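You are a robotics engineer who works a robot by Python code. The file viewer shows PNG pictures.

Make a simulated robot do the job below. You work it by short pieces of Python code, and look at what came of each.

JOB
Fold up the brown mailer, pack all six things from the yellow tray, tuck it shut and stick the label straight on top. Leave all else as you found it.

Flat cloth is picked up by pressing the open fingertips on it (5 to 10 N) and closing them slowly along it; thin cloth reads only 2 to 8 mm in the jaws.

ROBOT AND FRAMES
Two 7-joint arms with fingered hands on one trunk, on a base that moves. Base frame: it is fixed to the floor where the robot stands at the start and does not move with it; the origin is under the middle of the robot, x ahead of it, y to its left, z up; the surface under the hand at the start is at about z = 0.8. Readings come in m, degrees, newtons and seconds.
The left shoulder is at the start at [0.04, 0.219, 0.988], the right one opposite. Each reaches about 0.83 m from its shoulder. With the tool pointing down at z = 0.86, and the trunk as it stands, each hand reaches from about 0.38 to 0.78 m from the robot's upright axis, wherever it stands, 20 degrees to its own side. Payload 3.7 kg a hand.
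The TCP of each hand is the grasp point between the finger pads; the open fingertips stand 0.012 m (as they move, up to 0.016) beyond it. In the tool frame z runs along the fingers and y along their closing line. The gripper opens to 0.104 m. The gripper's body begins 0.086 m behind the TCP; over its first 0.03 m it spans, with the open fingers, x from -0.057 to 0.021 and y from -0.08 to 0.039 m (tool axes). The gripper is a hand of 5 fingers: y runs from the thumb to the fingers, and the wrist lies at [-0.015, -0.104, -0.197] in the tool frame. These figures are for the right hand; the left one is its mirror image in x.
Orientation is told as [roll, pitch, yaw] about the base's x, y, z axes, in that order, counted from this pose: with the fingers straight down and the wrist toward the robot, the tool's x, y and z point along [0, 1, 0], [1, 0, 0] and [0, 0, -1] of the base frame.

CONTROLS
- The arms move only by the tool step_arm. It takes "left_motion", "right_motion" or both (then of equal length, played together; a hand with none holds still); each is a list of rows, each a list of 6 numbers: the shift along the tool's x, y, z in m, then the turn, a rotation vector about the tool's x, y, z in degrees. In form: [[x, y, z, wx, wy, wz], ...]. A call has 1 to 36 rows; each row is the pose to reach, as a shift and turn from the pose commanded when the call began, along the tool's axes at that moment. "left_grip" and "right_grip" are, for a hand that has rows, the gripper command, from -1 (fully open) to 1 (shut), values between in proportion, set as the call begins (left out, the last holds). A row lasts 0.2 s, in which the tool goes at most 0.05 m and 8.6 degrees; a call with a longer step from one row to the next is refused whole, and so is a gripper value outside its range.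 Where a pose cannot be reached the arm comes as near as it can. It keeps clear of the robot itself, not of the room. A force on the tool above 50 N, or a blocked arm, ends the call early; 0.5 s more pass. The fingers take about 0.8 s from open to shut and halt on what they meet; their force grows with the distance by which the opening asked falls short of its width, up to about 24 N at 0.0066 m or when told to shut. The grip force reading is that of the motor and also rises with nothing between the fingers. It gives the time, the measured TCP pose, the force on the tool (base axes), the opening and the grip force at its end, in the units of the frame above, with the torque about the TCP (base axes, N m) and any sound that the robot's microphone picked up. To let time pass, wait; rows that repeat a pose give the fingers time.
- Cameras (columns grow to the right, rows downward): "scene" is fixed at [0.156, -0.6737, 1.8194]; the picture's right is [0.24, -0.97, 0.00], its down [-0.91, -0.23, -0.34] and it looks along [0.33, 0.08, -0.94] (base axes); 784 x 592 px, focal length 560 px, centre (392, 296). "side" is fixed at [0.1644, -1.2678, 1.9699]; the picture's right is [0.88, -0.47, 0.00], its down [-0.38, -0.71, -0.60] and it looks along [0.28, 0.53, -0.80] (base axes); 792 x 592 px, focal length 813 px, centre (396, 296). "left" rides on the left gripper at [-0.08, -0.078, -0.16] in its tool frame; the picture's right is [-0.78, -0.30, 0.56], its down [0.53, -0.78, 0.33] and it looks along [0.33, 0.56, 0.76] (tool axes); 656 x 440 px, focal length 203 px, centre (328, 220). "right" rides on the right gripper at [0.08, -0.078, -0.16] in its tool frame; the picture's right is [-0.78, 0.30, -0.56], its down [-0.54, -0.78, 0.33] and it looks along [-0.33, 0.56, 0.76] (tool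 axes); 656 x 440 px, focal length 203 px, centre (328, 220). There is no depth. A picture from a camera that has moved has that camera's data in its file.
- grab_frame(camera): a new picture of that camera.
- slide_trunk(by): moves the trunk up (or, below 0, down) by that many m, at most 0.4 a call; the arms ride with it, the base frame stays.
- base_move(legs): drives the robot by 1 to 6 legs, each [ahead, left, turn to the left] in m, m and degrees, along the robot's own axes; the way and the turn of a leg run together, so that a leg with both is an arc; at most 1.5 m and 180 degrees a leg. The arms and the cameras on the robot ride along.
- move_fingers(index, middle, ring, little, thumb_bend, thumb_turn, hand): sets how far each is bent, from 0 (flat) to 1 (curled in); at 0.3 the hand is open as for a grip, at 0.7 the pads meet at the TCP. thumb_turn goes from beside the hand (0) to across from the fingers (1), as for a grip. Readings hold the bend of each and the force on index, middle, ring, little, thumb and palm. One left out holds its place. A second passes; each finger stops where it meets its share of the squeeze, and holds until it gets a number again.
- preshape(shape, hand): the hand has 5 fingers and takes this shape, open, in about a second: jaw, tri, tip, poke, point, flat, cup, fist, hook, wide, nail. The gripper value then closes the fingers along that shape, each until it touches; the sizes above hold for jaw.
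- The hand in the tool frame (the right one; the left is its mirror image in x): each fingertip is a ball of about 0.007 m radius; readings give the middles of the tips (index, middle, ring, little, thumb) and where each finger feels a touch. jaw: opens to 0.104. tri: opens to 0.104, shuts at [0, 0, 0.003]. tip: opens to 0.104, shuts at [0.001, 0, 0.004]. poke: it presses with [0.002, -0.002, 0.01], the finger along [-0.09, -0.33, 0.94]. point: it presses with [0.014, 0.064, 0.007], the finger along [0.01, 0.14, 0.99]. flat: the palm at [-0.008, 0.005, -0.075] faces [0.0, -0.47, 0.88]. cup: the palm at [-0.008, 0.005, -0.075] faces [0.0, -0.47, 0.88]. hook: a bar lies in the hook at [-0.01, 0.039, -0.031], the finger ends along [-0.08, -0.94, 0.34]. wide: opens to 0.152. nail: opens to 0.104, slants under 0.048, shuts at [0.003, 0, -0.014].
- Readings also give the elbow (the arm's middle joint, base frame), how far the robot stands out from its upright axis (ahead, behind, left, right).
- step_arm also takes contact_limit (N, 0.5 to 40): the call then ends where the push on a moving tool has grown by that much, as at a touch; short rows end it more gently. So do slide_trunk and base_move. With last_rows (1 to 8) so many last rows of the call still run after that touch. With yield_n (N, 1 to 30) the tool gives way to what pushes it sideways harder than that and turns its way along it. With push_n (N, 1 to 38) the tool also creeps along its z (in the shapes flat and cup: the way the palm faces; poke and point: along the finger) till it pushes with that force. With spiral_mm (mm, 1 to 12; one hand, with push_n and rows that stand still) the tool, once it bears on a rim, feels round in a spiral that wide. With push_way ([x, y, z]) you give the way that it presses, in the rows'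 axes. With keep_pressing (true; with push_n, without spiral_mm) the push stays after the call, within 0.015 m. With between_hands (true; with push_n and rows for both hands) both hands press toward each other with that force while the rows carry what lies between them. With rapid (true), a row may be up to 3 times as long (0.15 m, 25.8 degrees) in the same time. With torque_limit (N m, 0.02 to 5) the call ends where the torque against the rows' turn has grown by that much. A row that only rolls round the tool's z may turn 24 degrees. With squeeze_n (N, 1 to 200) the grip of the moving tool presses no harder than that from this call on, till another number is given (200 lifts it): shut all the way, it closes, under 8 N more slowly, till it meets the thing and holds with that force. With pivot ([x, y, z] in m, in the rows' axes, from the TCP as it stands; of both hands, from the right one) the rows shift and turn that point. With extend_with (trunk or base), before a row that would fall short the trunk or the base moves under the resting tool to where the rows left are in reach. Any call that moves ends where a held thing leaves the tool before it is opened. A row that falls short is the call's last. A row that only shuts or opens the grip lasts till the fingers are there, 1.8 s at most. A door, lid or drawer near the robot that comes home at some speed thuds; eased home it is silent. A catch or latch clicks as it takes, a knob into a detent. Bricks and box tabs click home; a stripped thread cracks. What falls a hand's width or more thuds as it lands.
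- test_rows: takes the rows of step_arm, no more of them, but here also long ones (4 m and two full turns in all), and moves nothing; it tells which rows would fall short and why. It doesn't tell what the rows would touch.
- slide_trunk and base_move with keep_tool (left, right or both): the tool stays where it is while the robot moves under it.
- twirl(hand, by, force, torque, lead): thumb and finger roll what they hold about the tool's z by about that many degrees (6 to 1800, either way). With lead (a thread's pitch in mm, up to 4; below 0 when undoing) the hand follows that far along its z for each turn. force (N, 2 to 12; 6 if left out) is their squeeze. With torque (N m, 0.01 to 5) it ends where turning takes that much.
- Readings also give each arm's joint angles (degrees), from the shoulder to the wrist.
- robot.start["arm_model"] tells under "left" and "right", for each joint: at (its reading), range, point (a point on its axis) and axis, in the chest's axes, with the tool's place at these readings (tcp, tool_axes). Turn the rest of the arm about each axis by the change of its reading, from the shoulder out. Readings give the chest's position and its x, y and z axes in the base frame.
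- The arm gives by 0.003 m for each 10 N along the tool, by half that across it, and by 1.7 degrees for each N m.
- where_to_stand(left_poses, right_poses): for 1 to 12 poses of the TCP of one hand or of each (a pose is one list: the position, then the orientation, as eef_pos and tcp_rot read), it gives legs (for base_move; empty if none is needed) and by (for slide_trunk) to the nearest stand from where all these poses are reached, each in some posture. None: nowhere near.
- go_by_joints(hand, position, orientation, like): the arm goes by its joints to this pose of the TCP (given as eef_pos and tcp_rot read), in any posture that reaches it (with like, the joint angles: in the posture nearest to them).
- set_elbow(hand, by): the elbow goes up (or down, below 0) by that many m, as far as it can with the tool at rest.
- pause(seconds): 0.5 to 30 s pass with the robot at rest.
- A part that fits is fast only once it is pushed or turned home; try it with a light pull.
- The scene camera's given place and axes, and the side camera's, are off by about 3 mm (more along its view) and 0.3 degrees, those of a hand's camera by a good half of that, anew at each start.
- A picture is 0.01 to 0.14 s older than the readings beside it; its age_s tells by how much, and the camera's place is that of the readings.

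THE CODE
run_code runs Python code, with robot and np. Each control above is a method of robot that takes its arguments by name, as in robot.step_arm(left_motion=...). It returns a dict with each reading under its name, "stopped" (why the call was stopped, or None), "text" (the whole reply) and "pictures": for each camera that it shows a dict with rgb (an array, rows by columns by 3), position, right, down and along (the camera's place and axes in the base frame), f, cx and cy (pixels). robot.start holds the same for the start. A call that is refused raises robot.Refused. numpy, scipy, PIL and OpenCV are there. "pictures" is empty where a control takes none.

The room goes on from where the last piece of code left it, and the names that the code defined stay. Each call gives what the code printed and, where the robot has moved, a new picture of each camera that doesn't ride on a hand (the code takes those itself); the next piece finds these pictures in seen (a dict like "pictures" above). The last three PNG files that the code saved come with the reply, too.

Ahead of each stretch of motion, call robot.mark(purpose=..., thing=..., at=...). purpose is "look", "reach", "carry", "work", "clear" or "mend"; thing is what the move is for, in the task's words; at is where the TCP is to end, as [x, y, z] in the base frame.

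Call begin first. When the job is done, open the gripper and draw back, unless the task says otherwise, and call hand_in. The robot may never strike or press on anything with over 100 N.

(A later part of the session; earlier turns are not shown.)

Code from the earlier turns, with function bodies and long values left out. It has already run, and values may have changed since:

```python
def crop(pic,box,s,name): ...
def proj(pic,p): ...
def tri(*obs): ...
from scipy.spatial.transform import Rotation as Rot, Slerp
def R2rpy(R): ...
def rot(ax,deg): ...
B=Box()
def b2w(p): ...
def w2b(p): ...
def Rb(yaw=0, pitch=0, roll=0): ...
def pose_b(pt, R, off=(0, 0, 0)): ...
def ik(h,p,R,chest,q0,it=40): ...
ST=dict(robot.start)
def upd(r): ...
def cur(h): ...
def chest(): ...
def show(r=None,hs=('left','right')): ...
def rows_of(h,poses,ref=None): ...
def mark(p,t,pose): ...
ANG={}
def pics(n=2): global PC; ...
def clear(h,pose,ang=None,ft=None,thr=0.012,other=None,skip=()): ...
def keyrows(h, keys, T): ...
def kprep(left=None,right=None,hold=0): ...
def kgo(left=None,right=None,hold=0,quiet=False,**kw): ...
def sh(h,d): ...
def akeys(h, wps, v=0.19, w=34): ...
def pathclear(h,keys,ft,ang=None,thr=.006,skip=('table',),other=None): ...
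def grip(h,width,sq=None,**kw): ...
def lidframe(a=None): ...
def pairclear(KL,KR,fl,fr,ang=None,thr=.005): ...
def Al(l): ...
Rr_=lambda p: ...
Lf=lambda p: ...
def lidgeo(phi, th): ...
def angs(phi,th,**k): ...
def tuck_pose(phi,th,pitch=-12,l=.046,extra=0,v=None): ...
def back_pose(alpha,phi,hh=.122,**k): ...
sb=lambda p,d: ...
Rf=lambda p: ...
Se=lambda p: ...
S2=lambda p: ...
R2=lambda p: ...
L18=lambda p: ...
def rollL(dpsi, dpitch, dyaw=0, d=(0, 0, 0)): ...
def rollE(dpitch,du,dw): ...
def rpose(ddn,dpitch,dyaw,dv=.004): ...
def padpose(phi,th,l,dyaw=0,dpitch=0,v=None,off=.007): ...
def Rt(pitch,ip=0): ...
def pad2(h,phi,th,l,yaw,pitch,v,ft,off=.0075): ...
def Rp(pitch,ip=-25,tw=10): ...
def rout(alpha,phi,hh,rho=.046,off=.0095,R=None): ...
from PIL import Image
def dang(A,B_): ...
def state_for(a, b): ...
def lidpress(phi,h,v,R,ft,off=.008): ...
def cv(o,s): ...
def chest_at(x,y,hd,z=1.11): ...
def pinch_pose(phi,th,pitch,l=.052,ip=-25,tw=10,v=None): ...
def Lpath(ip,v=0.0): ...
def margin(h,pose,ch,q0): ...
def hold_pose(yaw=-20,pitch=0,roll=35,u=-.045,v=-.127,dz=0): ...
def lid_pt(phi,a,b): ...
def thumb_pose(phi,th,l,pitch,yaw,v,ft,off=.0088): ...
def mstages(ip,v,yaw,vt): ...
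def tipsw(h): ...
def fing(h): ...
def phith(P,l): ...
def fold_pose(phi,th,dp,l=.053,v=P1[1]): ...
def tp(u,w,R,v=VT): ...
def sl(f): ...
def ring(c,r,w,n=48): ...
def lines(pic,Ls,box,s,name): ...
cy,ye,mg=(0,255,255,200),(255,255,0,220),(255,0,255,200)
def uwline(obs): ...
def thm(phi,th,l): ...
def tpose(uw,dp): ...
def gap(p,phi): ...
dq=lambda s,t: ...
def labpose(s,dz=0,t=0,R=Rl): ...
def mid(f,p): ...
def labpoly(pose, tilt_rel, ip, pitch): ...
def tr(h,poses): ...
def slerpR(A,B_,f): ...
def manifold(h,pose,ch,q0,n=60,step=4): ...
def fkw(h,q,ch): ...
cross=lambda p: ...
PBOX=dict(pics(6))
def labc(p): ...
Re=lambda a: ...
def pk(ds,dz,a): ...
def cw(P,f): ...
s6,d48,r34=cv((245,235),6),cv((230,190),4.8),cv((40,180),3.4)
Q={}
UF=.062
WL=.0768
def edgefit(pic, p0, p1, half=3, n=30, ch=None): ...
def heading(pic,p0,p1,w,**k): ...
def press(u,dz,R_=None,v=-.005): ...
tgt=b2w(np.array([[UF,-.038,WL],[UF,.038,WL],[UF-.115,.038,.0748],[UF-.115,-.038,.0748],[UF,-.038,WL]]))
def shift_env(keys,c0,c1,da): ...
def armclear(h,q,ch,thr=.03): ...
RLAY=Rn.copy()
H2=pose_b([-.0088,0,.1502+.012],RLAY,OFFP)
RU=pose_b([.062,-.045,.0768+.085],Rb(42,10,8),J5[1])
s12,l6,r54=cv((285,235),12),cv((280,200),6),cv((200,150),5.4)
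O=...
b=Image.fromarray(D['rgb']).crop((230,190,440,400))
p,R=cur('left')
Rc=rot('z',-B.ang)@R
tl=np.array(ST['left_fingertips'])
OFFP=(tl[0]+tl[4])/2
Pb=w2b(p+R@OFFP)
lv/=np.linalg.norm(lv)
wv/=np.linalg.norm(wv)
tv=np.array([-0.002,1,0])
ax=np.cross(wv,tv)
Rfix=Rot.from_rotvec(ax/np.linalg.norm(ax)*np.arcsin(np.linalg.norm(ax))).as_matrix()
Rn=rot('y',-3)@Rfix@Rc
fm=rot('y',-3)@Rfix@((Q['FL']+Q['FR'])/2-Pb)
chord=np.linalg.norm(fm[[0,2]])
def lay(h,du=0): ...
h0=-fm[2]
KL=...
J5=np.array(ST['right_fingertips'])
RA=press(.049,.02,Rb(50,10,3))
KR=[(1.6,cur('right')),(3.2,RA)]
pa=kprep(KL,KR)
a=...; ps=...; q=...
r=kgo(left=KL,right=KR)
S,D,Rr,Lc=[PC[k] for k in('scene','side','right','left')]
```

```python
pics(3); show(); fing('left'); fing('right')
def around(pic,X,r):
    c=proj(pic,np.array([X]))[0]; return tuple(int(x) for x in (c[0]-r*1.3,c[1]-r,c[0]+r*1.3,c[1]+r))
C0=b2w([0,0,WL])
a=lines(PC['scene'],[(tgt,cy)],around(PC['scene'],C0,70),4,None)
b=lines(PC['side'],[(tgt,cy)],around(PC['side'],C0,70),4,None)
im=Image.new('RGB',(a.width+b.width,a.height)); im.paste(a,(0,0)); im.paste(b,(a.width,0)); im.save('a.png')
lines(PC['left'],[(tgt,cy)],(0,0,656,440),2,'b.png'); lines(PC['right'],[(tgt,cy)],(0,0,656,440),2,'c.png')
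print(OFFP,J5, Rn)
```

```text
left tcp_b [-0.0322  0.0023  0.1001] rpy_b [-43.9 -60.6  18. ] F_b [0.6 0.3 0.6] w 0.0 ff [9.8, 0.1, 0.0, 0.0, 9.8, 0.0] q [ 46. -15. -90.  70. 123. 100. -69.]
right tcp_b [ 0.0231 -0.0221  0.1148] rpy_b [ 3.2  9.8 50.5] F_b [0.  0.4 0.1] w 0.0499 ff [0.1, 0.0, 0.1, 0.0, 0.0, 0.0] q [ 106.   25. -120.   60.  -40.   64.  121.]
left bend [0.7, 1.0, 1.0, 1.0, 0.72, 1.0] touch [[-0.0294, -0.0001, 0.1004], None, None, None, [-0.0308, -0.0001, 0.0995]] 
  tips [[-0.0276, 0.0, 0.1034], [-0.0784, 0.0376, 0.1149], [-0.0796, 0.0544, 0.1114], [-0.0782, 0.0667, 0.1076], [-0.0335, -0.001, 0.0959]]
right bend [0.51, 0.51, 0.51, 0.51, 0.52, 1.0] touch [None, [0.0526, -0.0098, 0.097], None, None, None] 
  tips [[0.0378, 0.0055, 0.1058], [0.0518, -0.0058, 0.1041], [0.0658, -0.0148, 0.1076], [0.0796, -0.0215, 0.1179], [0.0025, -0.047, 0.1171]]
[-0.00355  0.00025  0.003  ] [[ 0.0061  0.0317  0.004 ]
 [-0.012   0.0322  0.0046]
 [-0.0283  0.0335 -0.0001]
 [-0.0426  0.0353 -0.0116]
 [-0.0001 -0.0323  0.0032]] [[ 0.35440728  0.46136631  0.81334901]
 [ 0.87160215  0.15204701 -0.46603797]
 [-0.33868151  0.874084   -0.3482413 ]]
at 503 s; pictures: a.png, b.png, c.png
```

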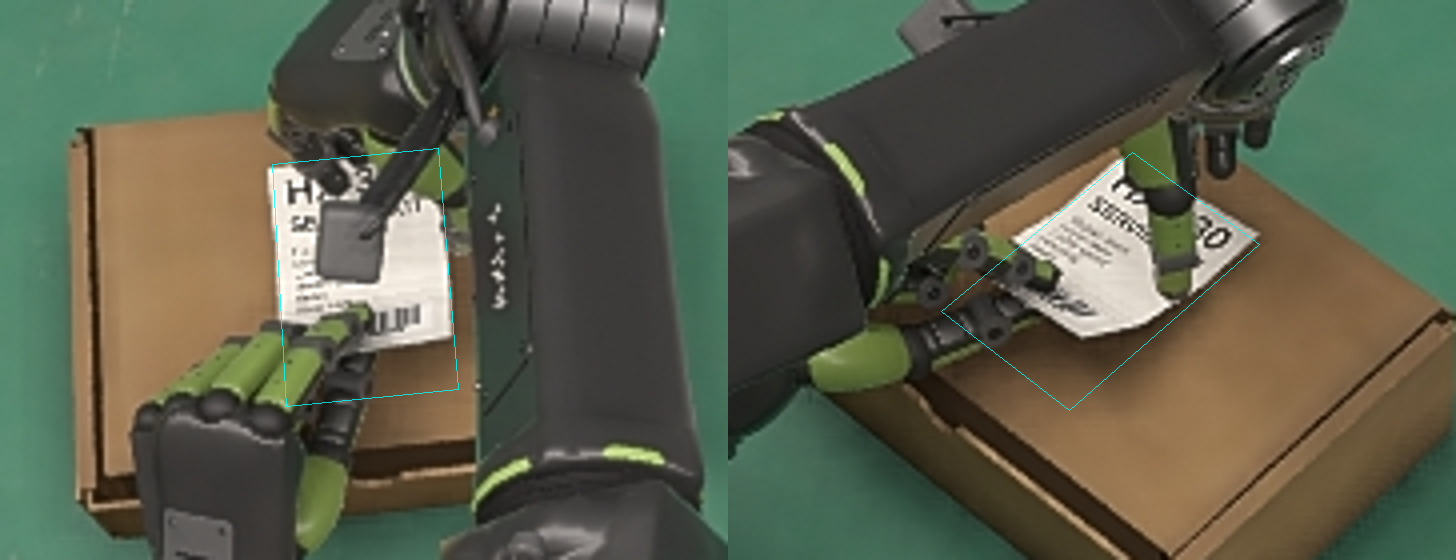

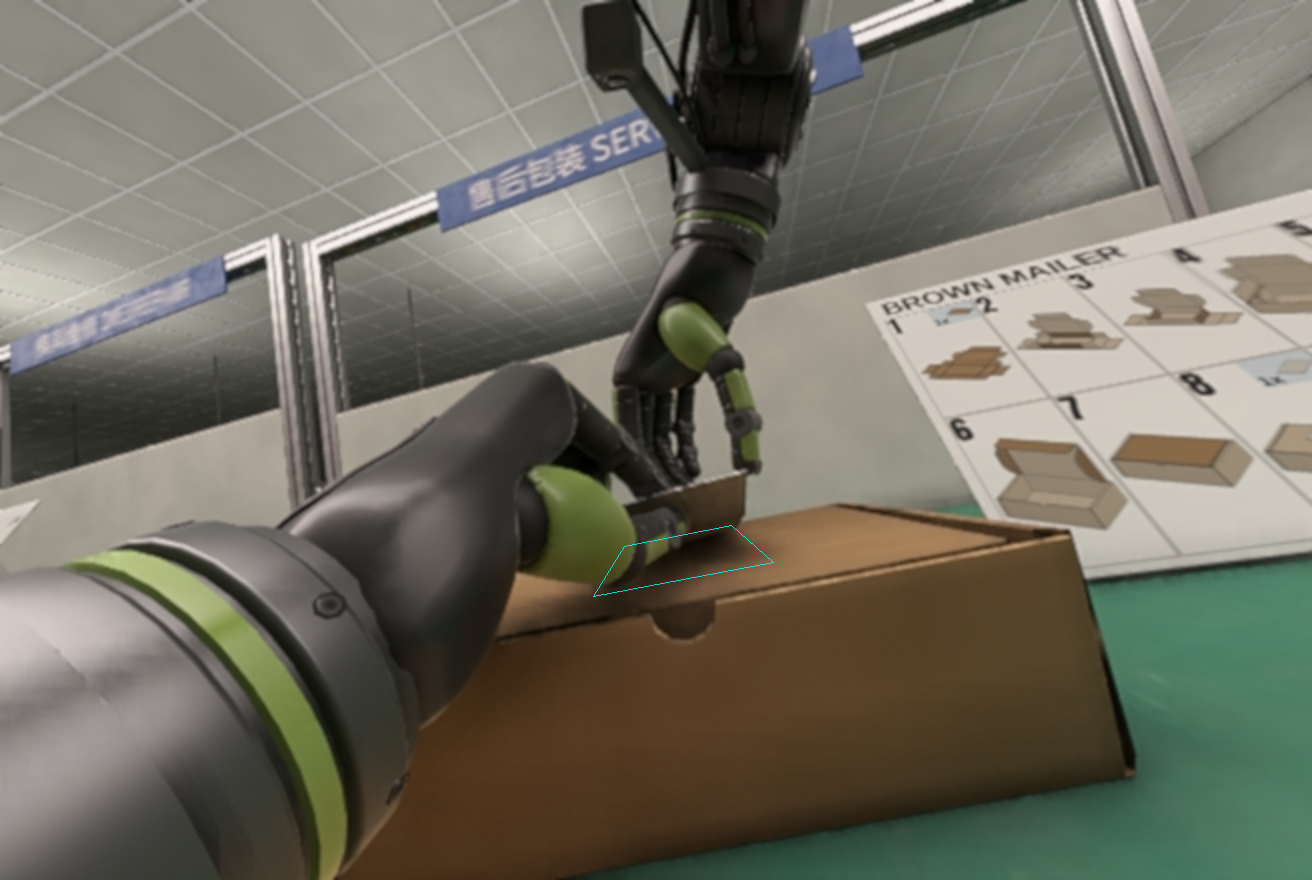

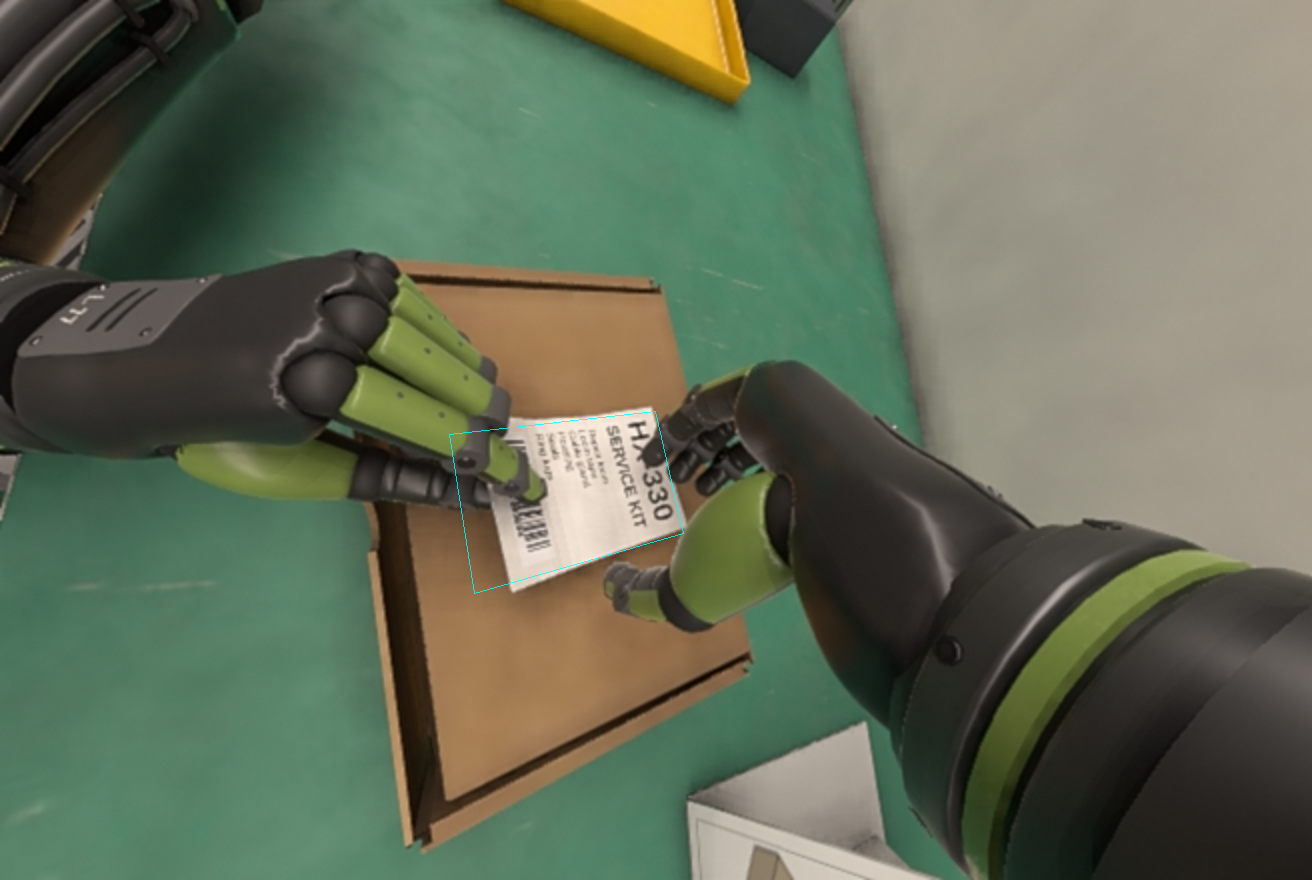

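```python
Rpr=Rb(50,10,3)
p1=press(0.050,0.002,Rpr,v=-0.004)
mark('work','label',press(0.050,-0.002,Rpr,v=-0.004))
r=kgo(right=akeys('right',[p1],v=0.05))
R_=cur('right')[1]; way=(R_.T@np.array([0,0,-1.])).tolist()
r=upd(robot.step_arm(right_motion=[[0]*6]*7,push_n=8,push_way=way,keep_pressing=True)); show(r); fing('right'); fing('left')
pics(2)
lines(PC['right'],[(tgt,cy)],(150,100,450,350),4,'c.png'); lines(PC['left'],[(tgt,cy)],(240,170,440,330),5,'b.png')
```

```text
stopped: None | t 503.8 | []
   ["right joints allow a turn about the tool's z of: [40.0, -30.0]"]
right tcp_b [ 0.021  -0.0209  0.0987] rpy_b [ 3.  10.1 50.4] F_b [0.7 0.4 0.3] w 0.0499 ff [0.1, 0.0, 0.1, 0.0, 0.0, 0.0] q [ 105.   25. -121.   62.  -41.   62.  121.]
stopped: None | t 505.7 | [('left_mean force', [0.3, -0.11, -0.08]), ('right_mean force', [-0.41, 0.4, 5.16])]
   ["right joints allow a turn about the tool's z of: [30.0, -30.0]"]
left tcp_b [-0.0321  0.0026  0.1004] rpy_b [-43.9 -60.6  18. ] F_b [ 1.6 -0.6 -0.5] w 0.0 ff [9.7, 0.0, 0.0, 0.1, 9.6, 0.0] q [ 46. -15. -90.  69. 123. 100. -68.]
right tcp_b [ 0.0199 -0.0202  0.0911] rpy_b [ 2.6  9.5 50.5] F_b [-0.3  1.6  8.4] w 0.0489 ff [0.6, 7.6, 0.0, 0.1, 0.0, 0.0] q [ 104.   25. -121.   62.  -41.   61.  120.]
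right bend [0.51, 0.52, 0.51, 0.51, 0.52, 1.0] touch [[0.0396, 0.0057, 0.0748], [0.0479, -0.0087, 0.0747], None, None, None] 
  tips [[0.0345, 0.0074, 0.0822], [0.0469, -0.0047, 0.0825], [0.0626, -0.0129, 0.0844], [0.0763, -0.0196, 0.0948], [-0.0008, -0.0452, 0.0933]]
left bend [0.7, 1.0, 1.0, 1.0, 0.7, 1.0] touch [[-0.0292, 0.0003, 0.1], None, None, None, [-0.0298, 0.0007, 0.0998]] 
  tips [[-0.0274, 0.0003, 0.1037], [-0.0783, 0.0378, 0.1152], [-0.0795, 0.0546, 0.1117], [-0.0781, 0.067, 0.1079], [-0.0332, -0.0003, 0.0961]]
at 506 s; pictures: scene, side, c.png, b.png
```

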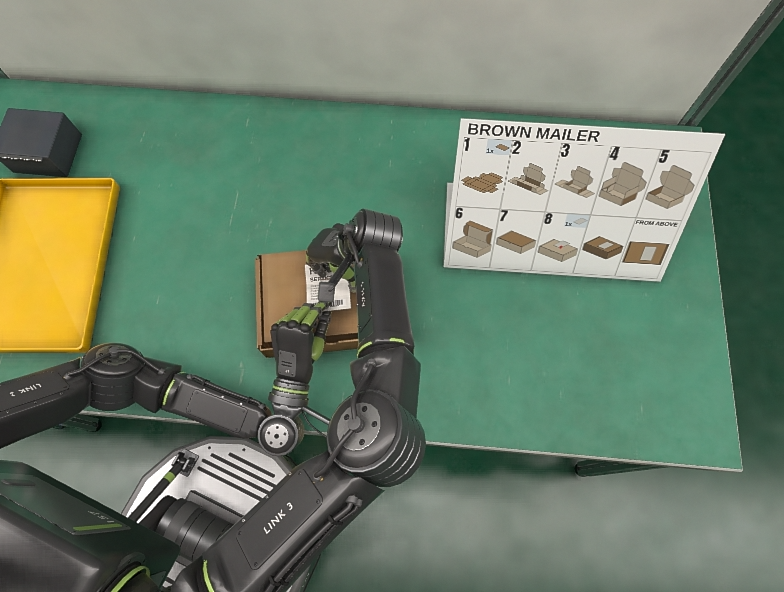

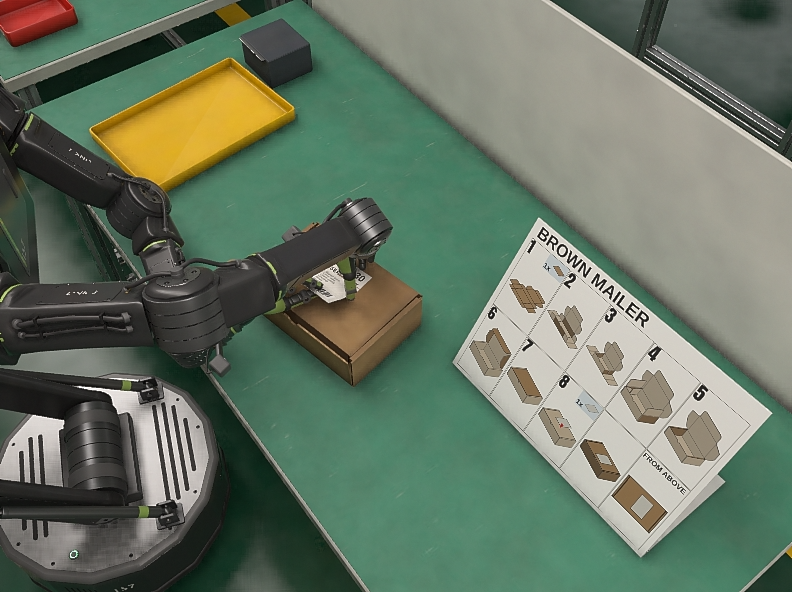

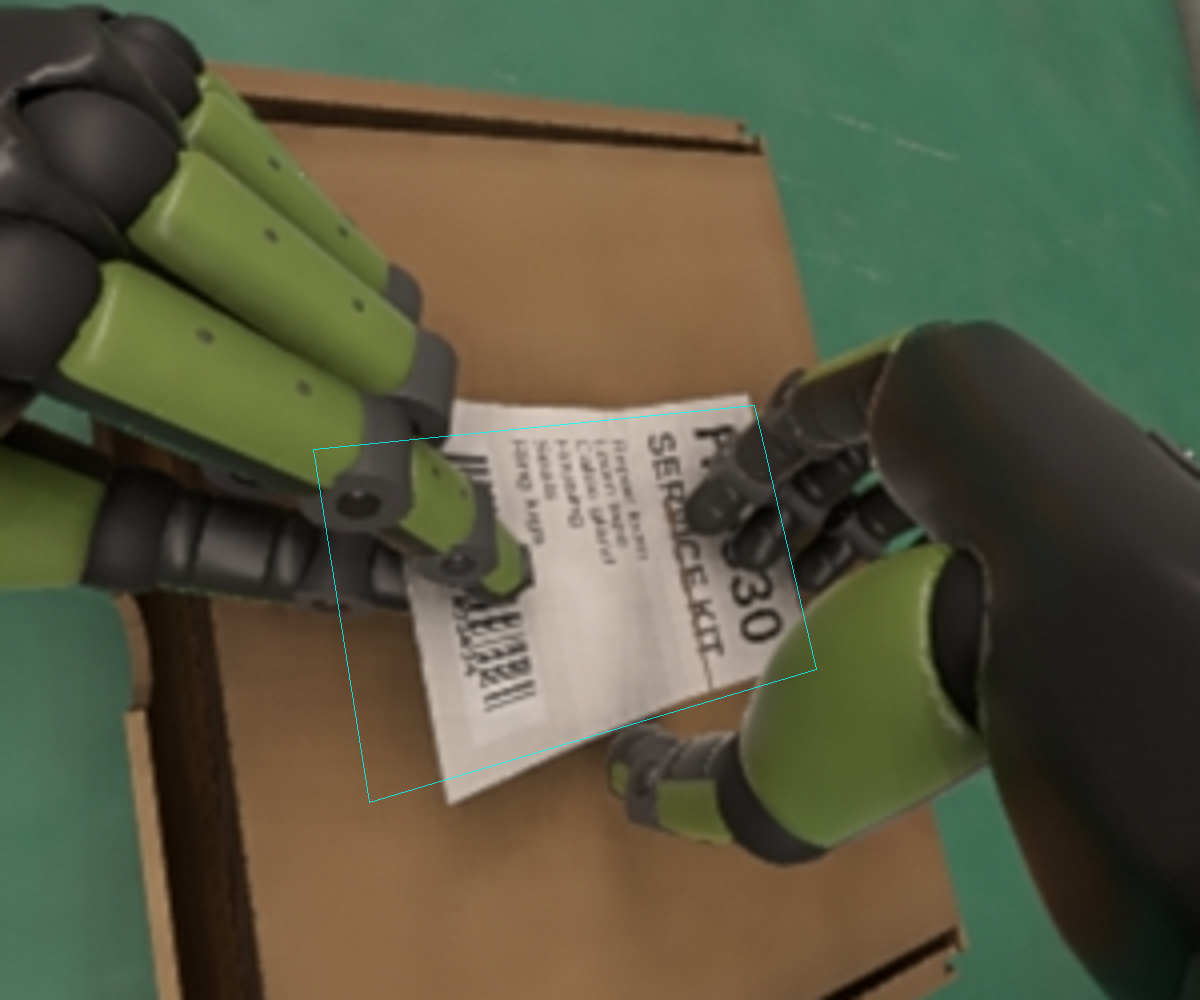

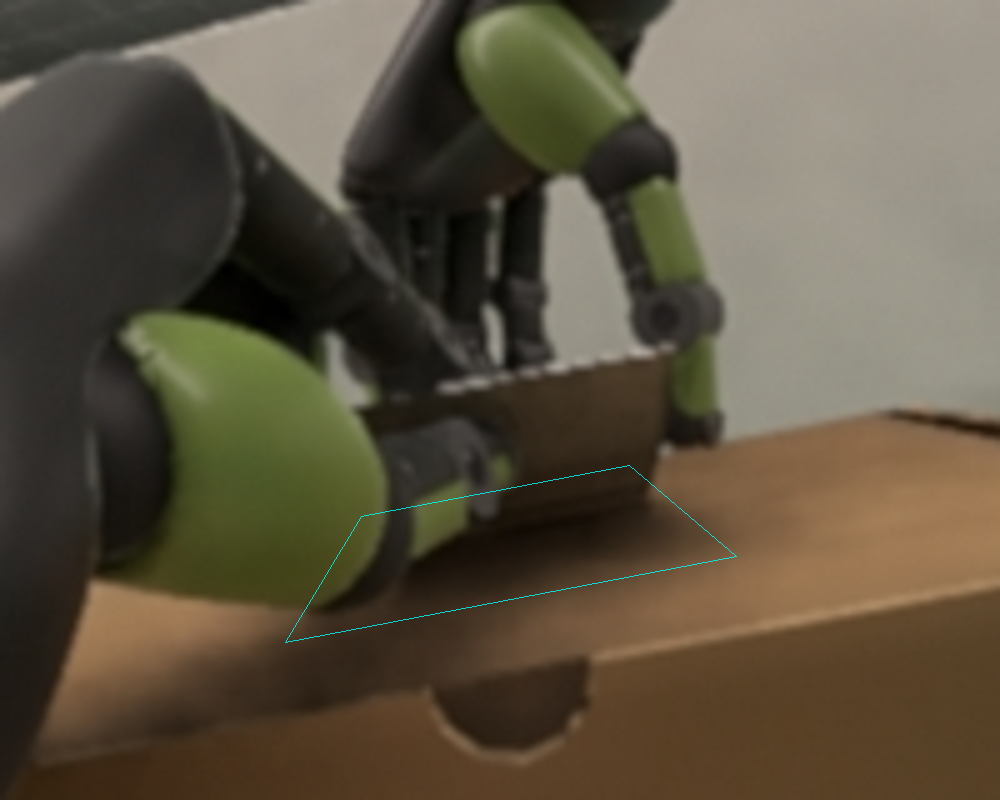

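```python
mark('clear','label',cur('left'))
r=grip('left',0.016,sq=200); show(None,('right',)); fing('left')
pics(2)
lines(PC['right'],[(tgt,cy)],(150,100,450,350),4,'c.png'); lines(PC['left'],[(tgt,cy)],(240,170,440,330),5,'b.png')
```

```text
stopped: None | t 507.2 | [('left_mean force', [0.53, 0.78, -0.38]), ('right_mean force', [-1.93, -0.13, 8.48])]
   ["left joints allow a turn about the tool's z of: [90.0, 0.0]"]
left tcp_b [-0.0322  0.0028  0.1005] rpy_b [-43.9 -60.7  18. ] F_b [ 0.7  0.6 -0.6] w 0.0215 ff [0.0, 0.0, 0.1, 0.0, 0.5, 0.0] q [ 47. -15. -90.  69. 123. 100. -68.]
right tcp_b [ 0.0194 -0.0203  0.0912] rpy_b [ 2.6  9.4 50.5] F_b [-2.8 -0.1  9. ] w 0.0493 ff [0.0, 8.8, 0.1, 0.0, 0.0, 0.1] q [ 104.   25. -121.   62.  -41.   61.  120.]
left bend [0.64, 0.94, 0.96, 0.98, 0.6, 1.0] touch [None, None, None, None, [-0.0361, -0.001, 0.0893]] 
  tips [[-0.0219, 0.0027, 0.113], [-0.0701, 0.0316, 0.1115], [-0.0725, 0.0505, 0.107], [-0.0747, 0.0622, 0.1032], [-0.0396, -0.0003, 0.0834]]
at 507 s; pictures: scene, side, c.png, b.png
```

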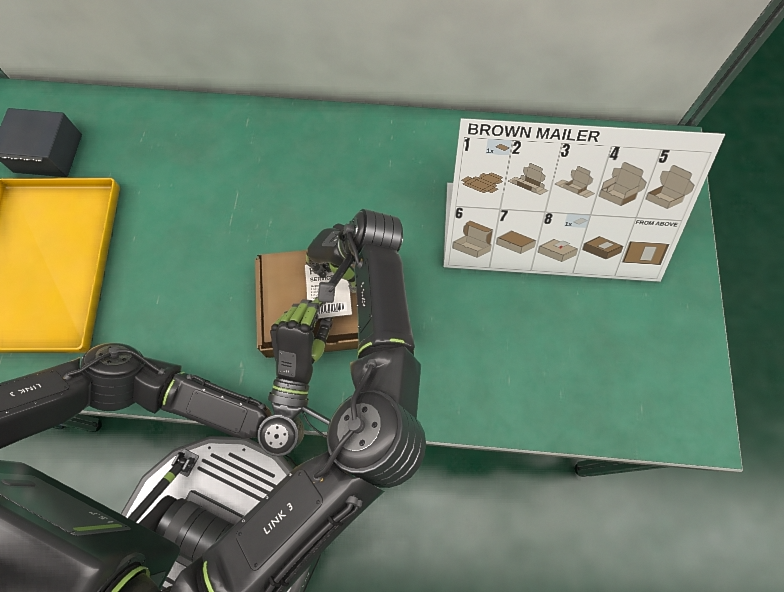

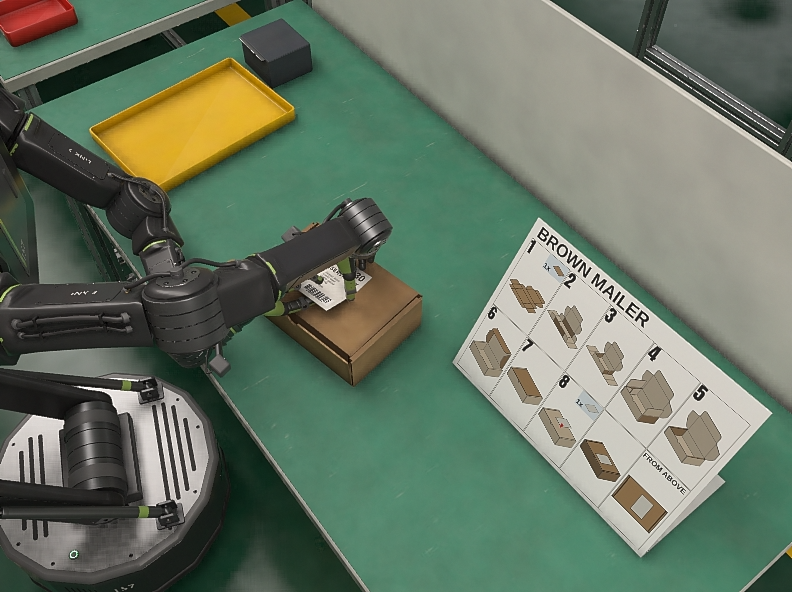

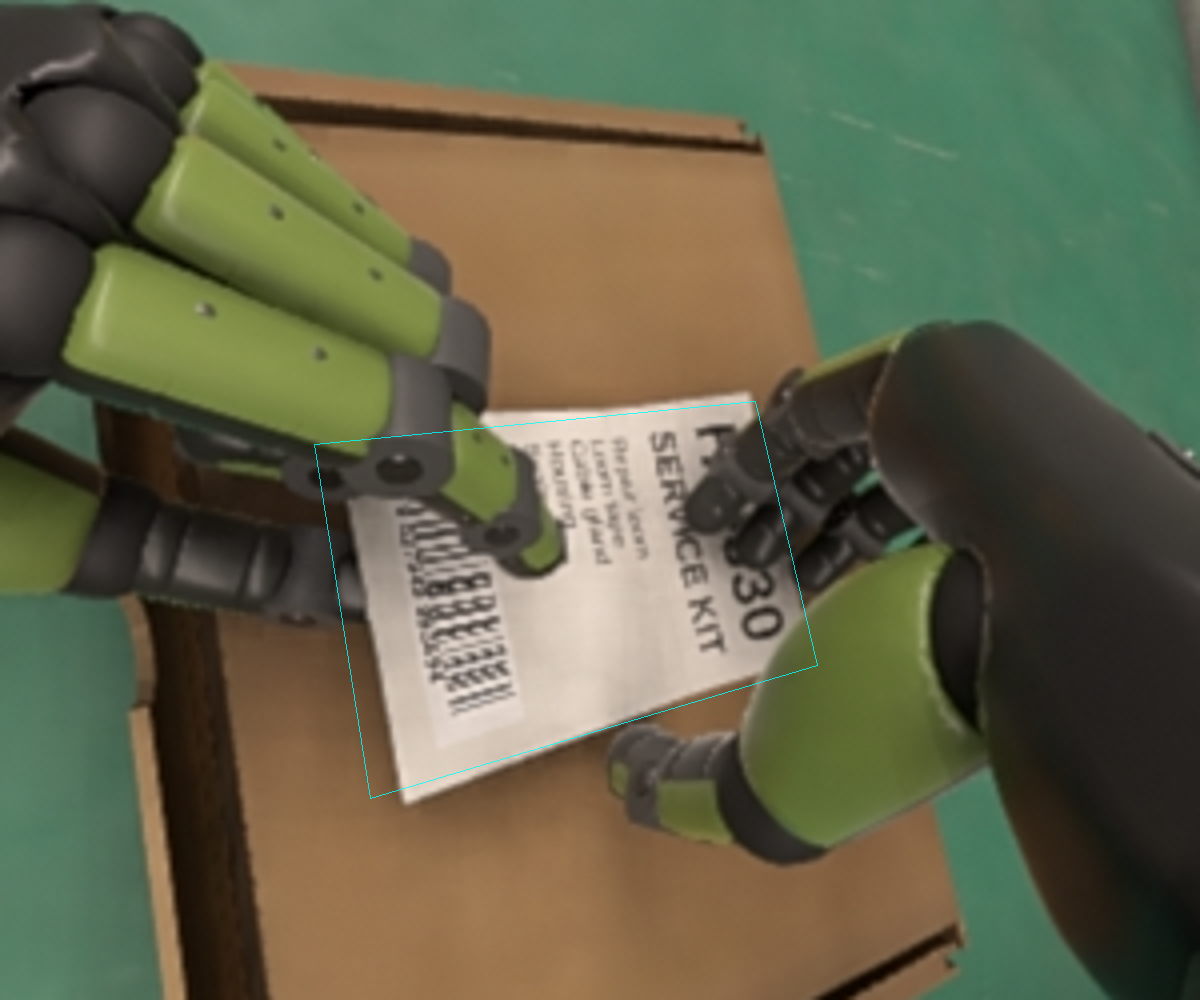

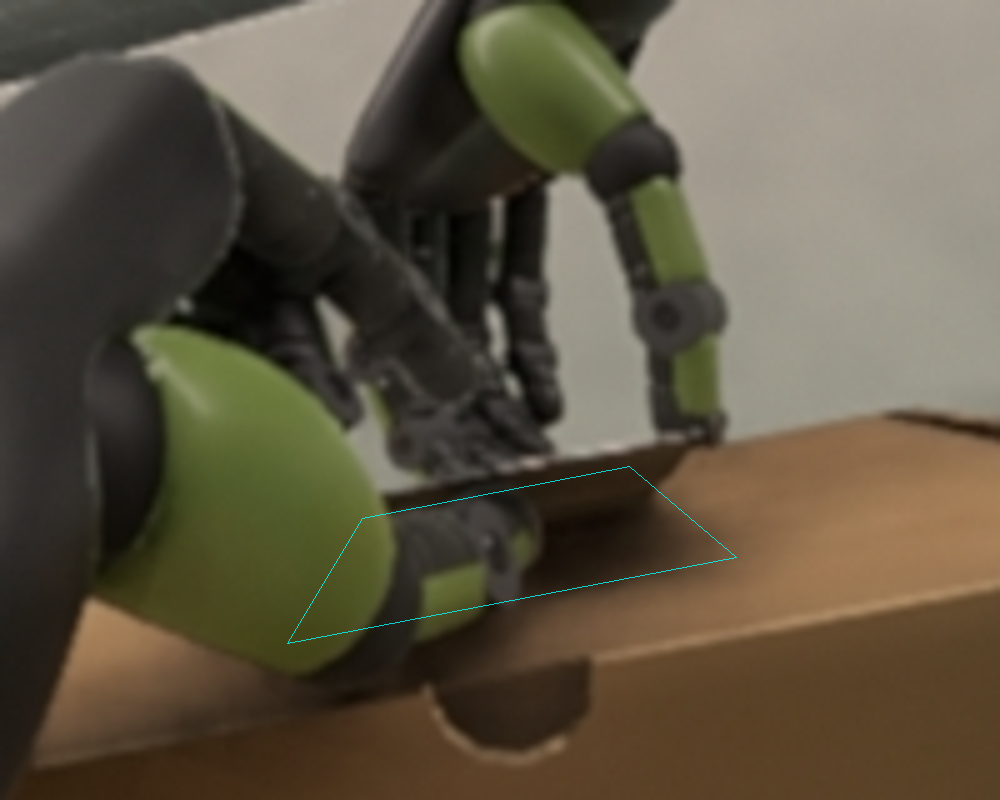

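```python
pb=sh('left',[-0.031,0,0.004])
K=akeys('left',[sh('left',[-0.008,0,0.002]),pb],v=0.03)
print(tr('left',keyrows('left',K,K[-1][0])))
pathclear('left',K,ST['left_fingertips'],thr=.003)
```

```text
every row is in reach
0 [-0.035  0.003  0.101] front:{'thumb': 2} lid:{'thumb': 1, 'thumbtip': 2} tuck:{'thumb': 3}
1 [-0.04   0.003  0.103] front:{'thumb': 1} lid:{'thumb': 2} tuck:{'thumb': 2}
2 [-0.047  0.003  0.103] front:{'thumb': 2}
3 [-0.054  0.003  0.104] front:{'thumb': 3}
at 507 s; pictures: scene, side
```

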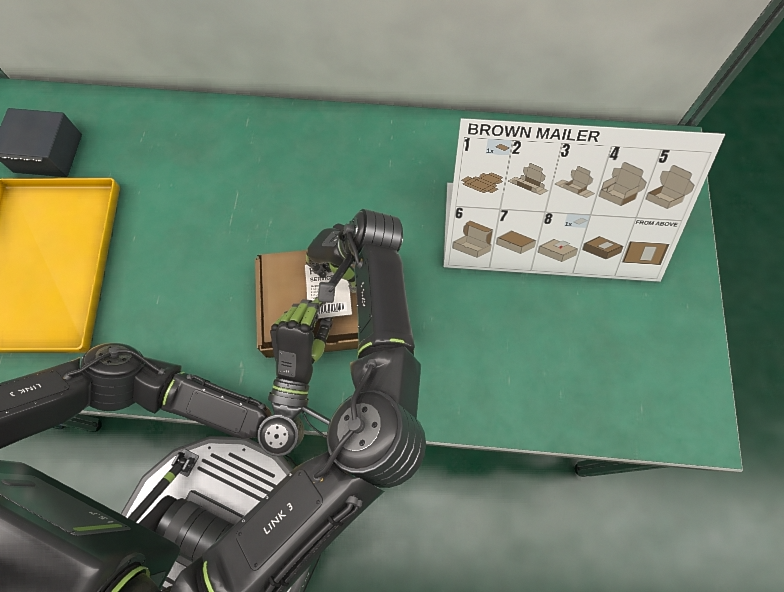

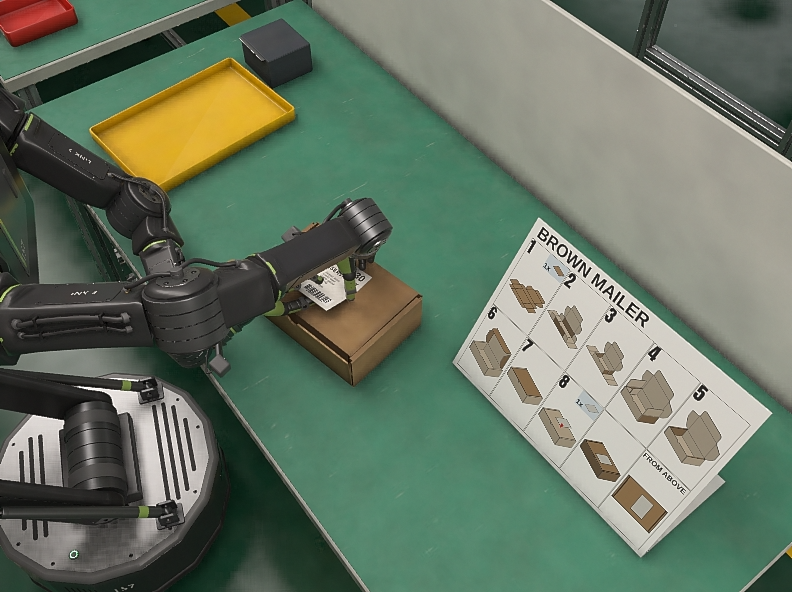

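```python
mark('clear','label',pb)
r=kgo(left=K,contact_limit=3); show(None,('right',)); fing('left')
pics(2)
lines(PC['right'],[(tgt,cy)],(150,100,450,350),4,'c.png'); lines(PC['left'],[(tgt,cy)],(240,170,440,330),5,'b.png')
```

```text
stopped: stopped in row 3 (left hand): the force on the tool changed by as much as was asked; the commanded pose now lies on the row's line, as far along as the tool got | t 508.6 | []
   ["left joints allow a turn about the tool's z of: [90.0, 0.0]", "stopped in row 3 (left hand): the force on the tool changed by as much as was asked; the commanded pose now lies on the row's line, as far along as the tool got"]
left tcp_b [-0.0337  0.0035  0.1031] rpy_b [-44.1 -60.7  18.1] F_b [ 0.   0.4 -0.3] w 0.0187 ff [0.1, 0.1, 0.1, 0.1, 0.0, 0.0] q [ 51. -16. -94.  70. 129. 103. -66.]
right tcp_b [ 0.0196 -0.0212  0.0932] rpy_b [ 2.6  9.6 50.4] F_b [-3.  -1.2  9. ] w 0.0493 ff [0.0, 8.7, 0.0, 0.0, 0.1, 0.0] q [ 104.   25. -121.   62.  -41.   61.  120.]
left bend [0.64, 0.93, 0.95, 0.96, 0.63, 1.0] touch [None, None, None, None, [-0.0377, -0.0003, 0.0919]] 
  tips [[-0.0234, 0.0034, 0.1156], [-0.0711, 0.0325, 0.1133], [-0.0723, 0.0497, 0.1081], [-0.0745, 0.0627, 0.1039], [-0.039, 0.0005, 0.089]]
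at 509 s; pictures: scene, side, c.png, b.png
```

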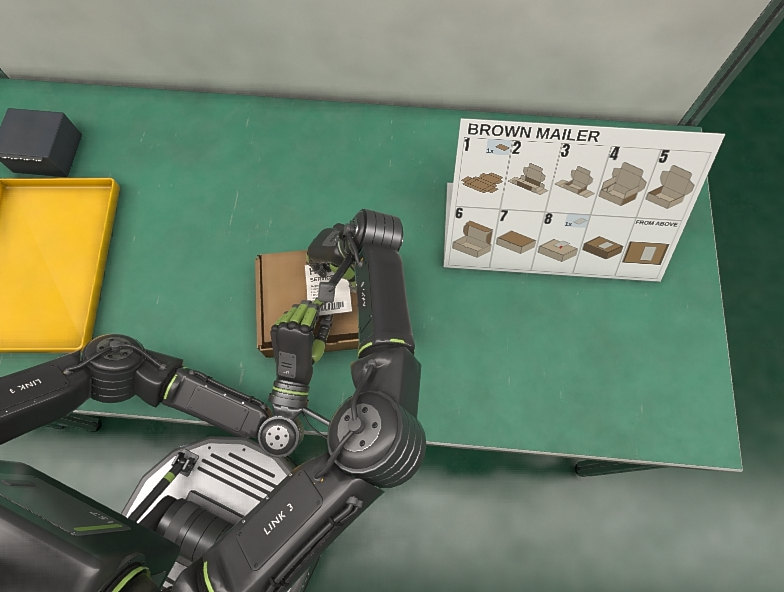

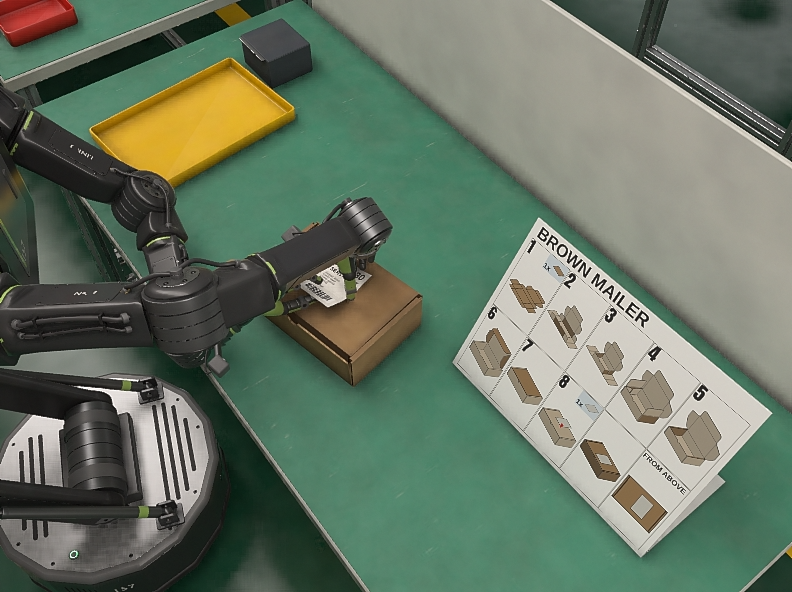

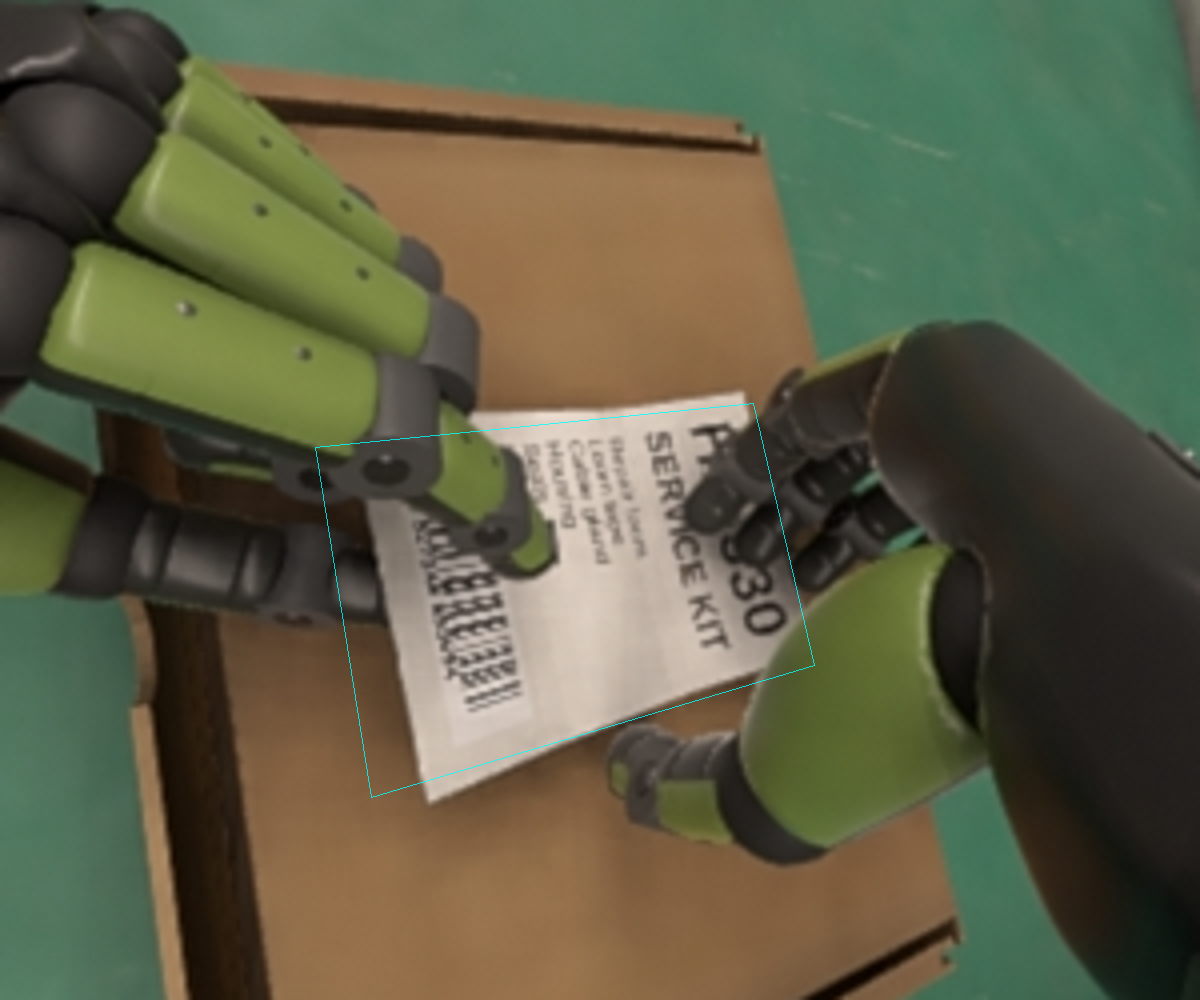

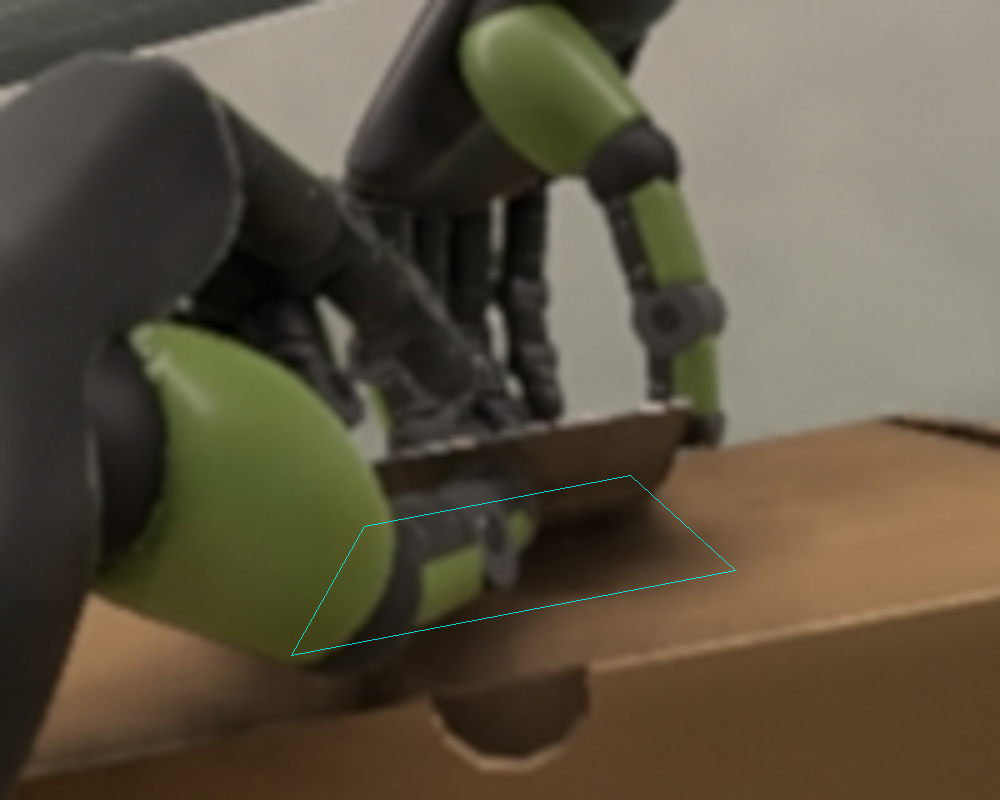

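```python
print(ST['left_elbow'], chest()[0]); print(armclear('left',np.array(ST['left_joint angles']),chest(),thr=.06))
print(r['text'])
pics(4)
crop(PC['left'],(290,230,400,310),10,'b.png'); crop(PC['right'],(160,190,310,310),8,'c.png')
a=crop(PC['side'],(260,250,380,340),6,'a.png'); b=crop(PC['scene'],(260,270,380,360),6,'a.png')
im=Image.new('RGB',(a.width+b.width,a.height)); im.paste(a,(0,0)); im.paste(b,(a.width,0)); im.save('a.png')
```

```text
[0.2388, -0.182, 0.9215] [-0.0488 -0.2475  1.1142]
{'table': 27}
time_s: 508.6
left_eef_pos: [0.4295, -0.484, 0.9056]
left_tcp_rot: [-44.1, -60.7, 38.3]
left_ft_force: [-0.1, 0.4, -0.3]
left_ft_torque: [-0.02, 0.0, -0.02]
left_width: 0.0187
left_gripper_force: 0.0
left_shape: tip
left_bend: [0.64, 0.93, 0.95, 0.96, 0.63, 1.0]
left_finger forces: [0.1, 0.1, 0.1, 0.1, 0.0, 0.0]
left_fingertips: [[-0.0007, 0.0157, 0.004], [0.0085, -0.0041, -0.0474], [0.0249, -0.0066, -0.0546], [0.0368, -0.0093, -0.061], [0.0003, -0.0152, 0.002]]
left_joint angles: [50.6, -15.5, -94.2, 69.8, 128.7, 103.4, -66.4]
left_elbow: [0.2388, -0.182, 0.9215]
right_eef_pos: [0.4881, -0.4888, 0.8957]
right_tcp_rot: [2.6, 9.6, 70.6]
right_ft_force: [-2.4, -2.2, 9.0]
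right_still pressing with: 8
right_ft_torque: [0.16, -0.18, 0.02]
right_width: 0.0493
right_gripper_force: 0.1
right_shape: jaw
right_bend: [0.51, 0.5, 0.51, 0.51, 0.52, 1.0]
right_finger forces: [0.0, 8.7, 0.0, 0.0, 0.1, 0.0]
right_fingertips: [[0.0061, 0.0317, 0.004], [-0.0107, 0.0329, 0.0057], [-0.0283, 0.0335, -0.0001], [-0.0426, 0.0353, -0.0116], [-0.0001, -0.0323, 0.0032]]
right_touch: [-, [-0.0156, 0.031, 0.012], -, -, -]
right_joint angles: [103.9, 25.4, -120.8, 61.7, -40.9, 61.3, 120.1]
right_elbow: [0.2107, -0.6357, 1.1751]
left joints allow a turn about the tool's z of: [90.0, 0.0]
trunk travel left (down, up): [-0.352, 0.12]
robot x, y, heading: [-0.0529, -0.2451, -10.4]
stands out: [0.644, 0.373, 0.283, 0.42]
chest position: [-0.0488, -0.2475, 1.1142]
chest axes: [[0.9837, -0.1796, -0.0011], [0.1796, 0.9837, 0.0018], [0.0007, -0.0019, 1.0]]
stopped in row 3 (left hand): the force on the tool changed by as much as was asked; the commanded pose now lies on the row's line, as far along as the tool got
at 509 s; pictures: b.png, c.png, a.png
```

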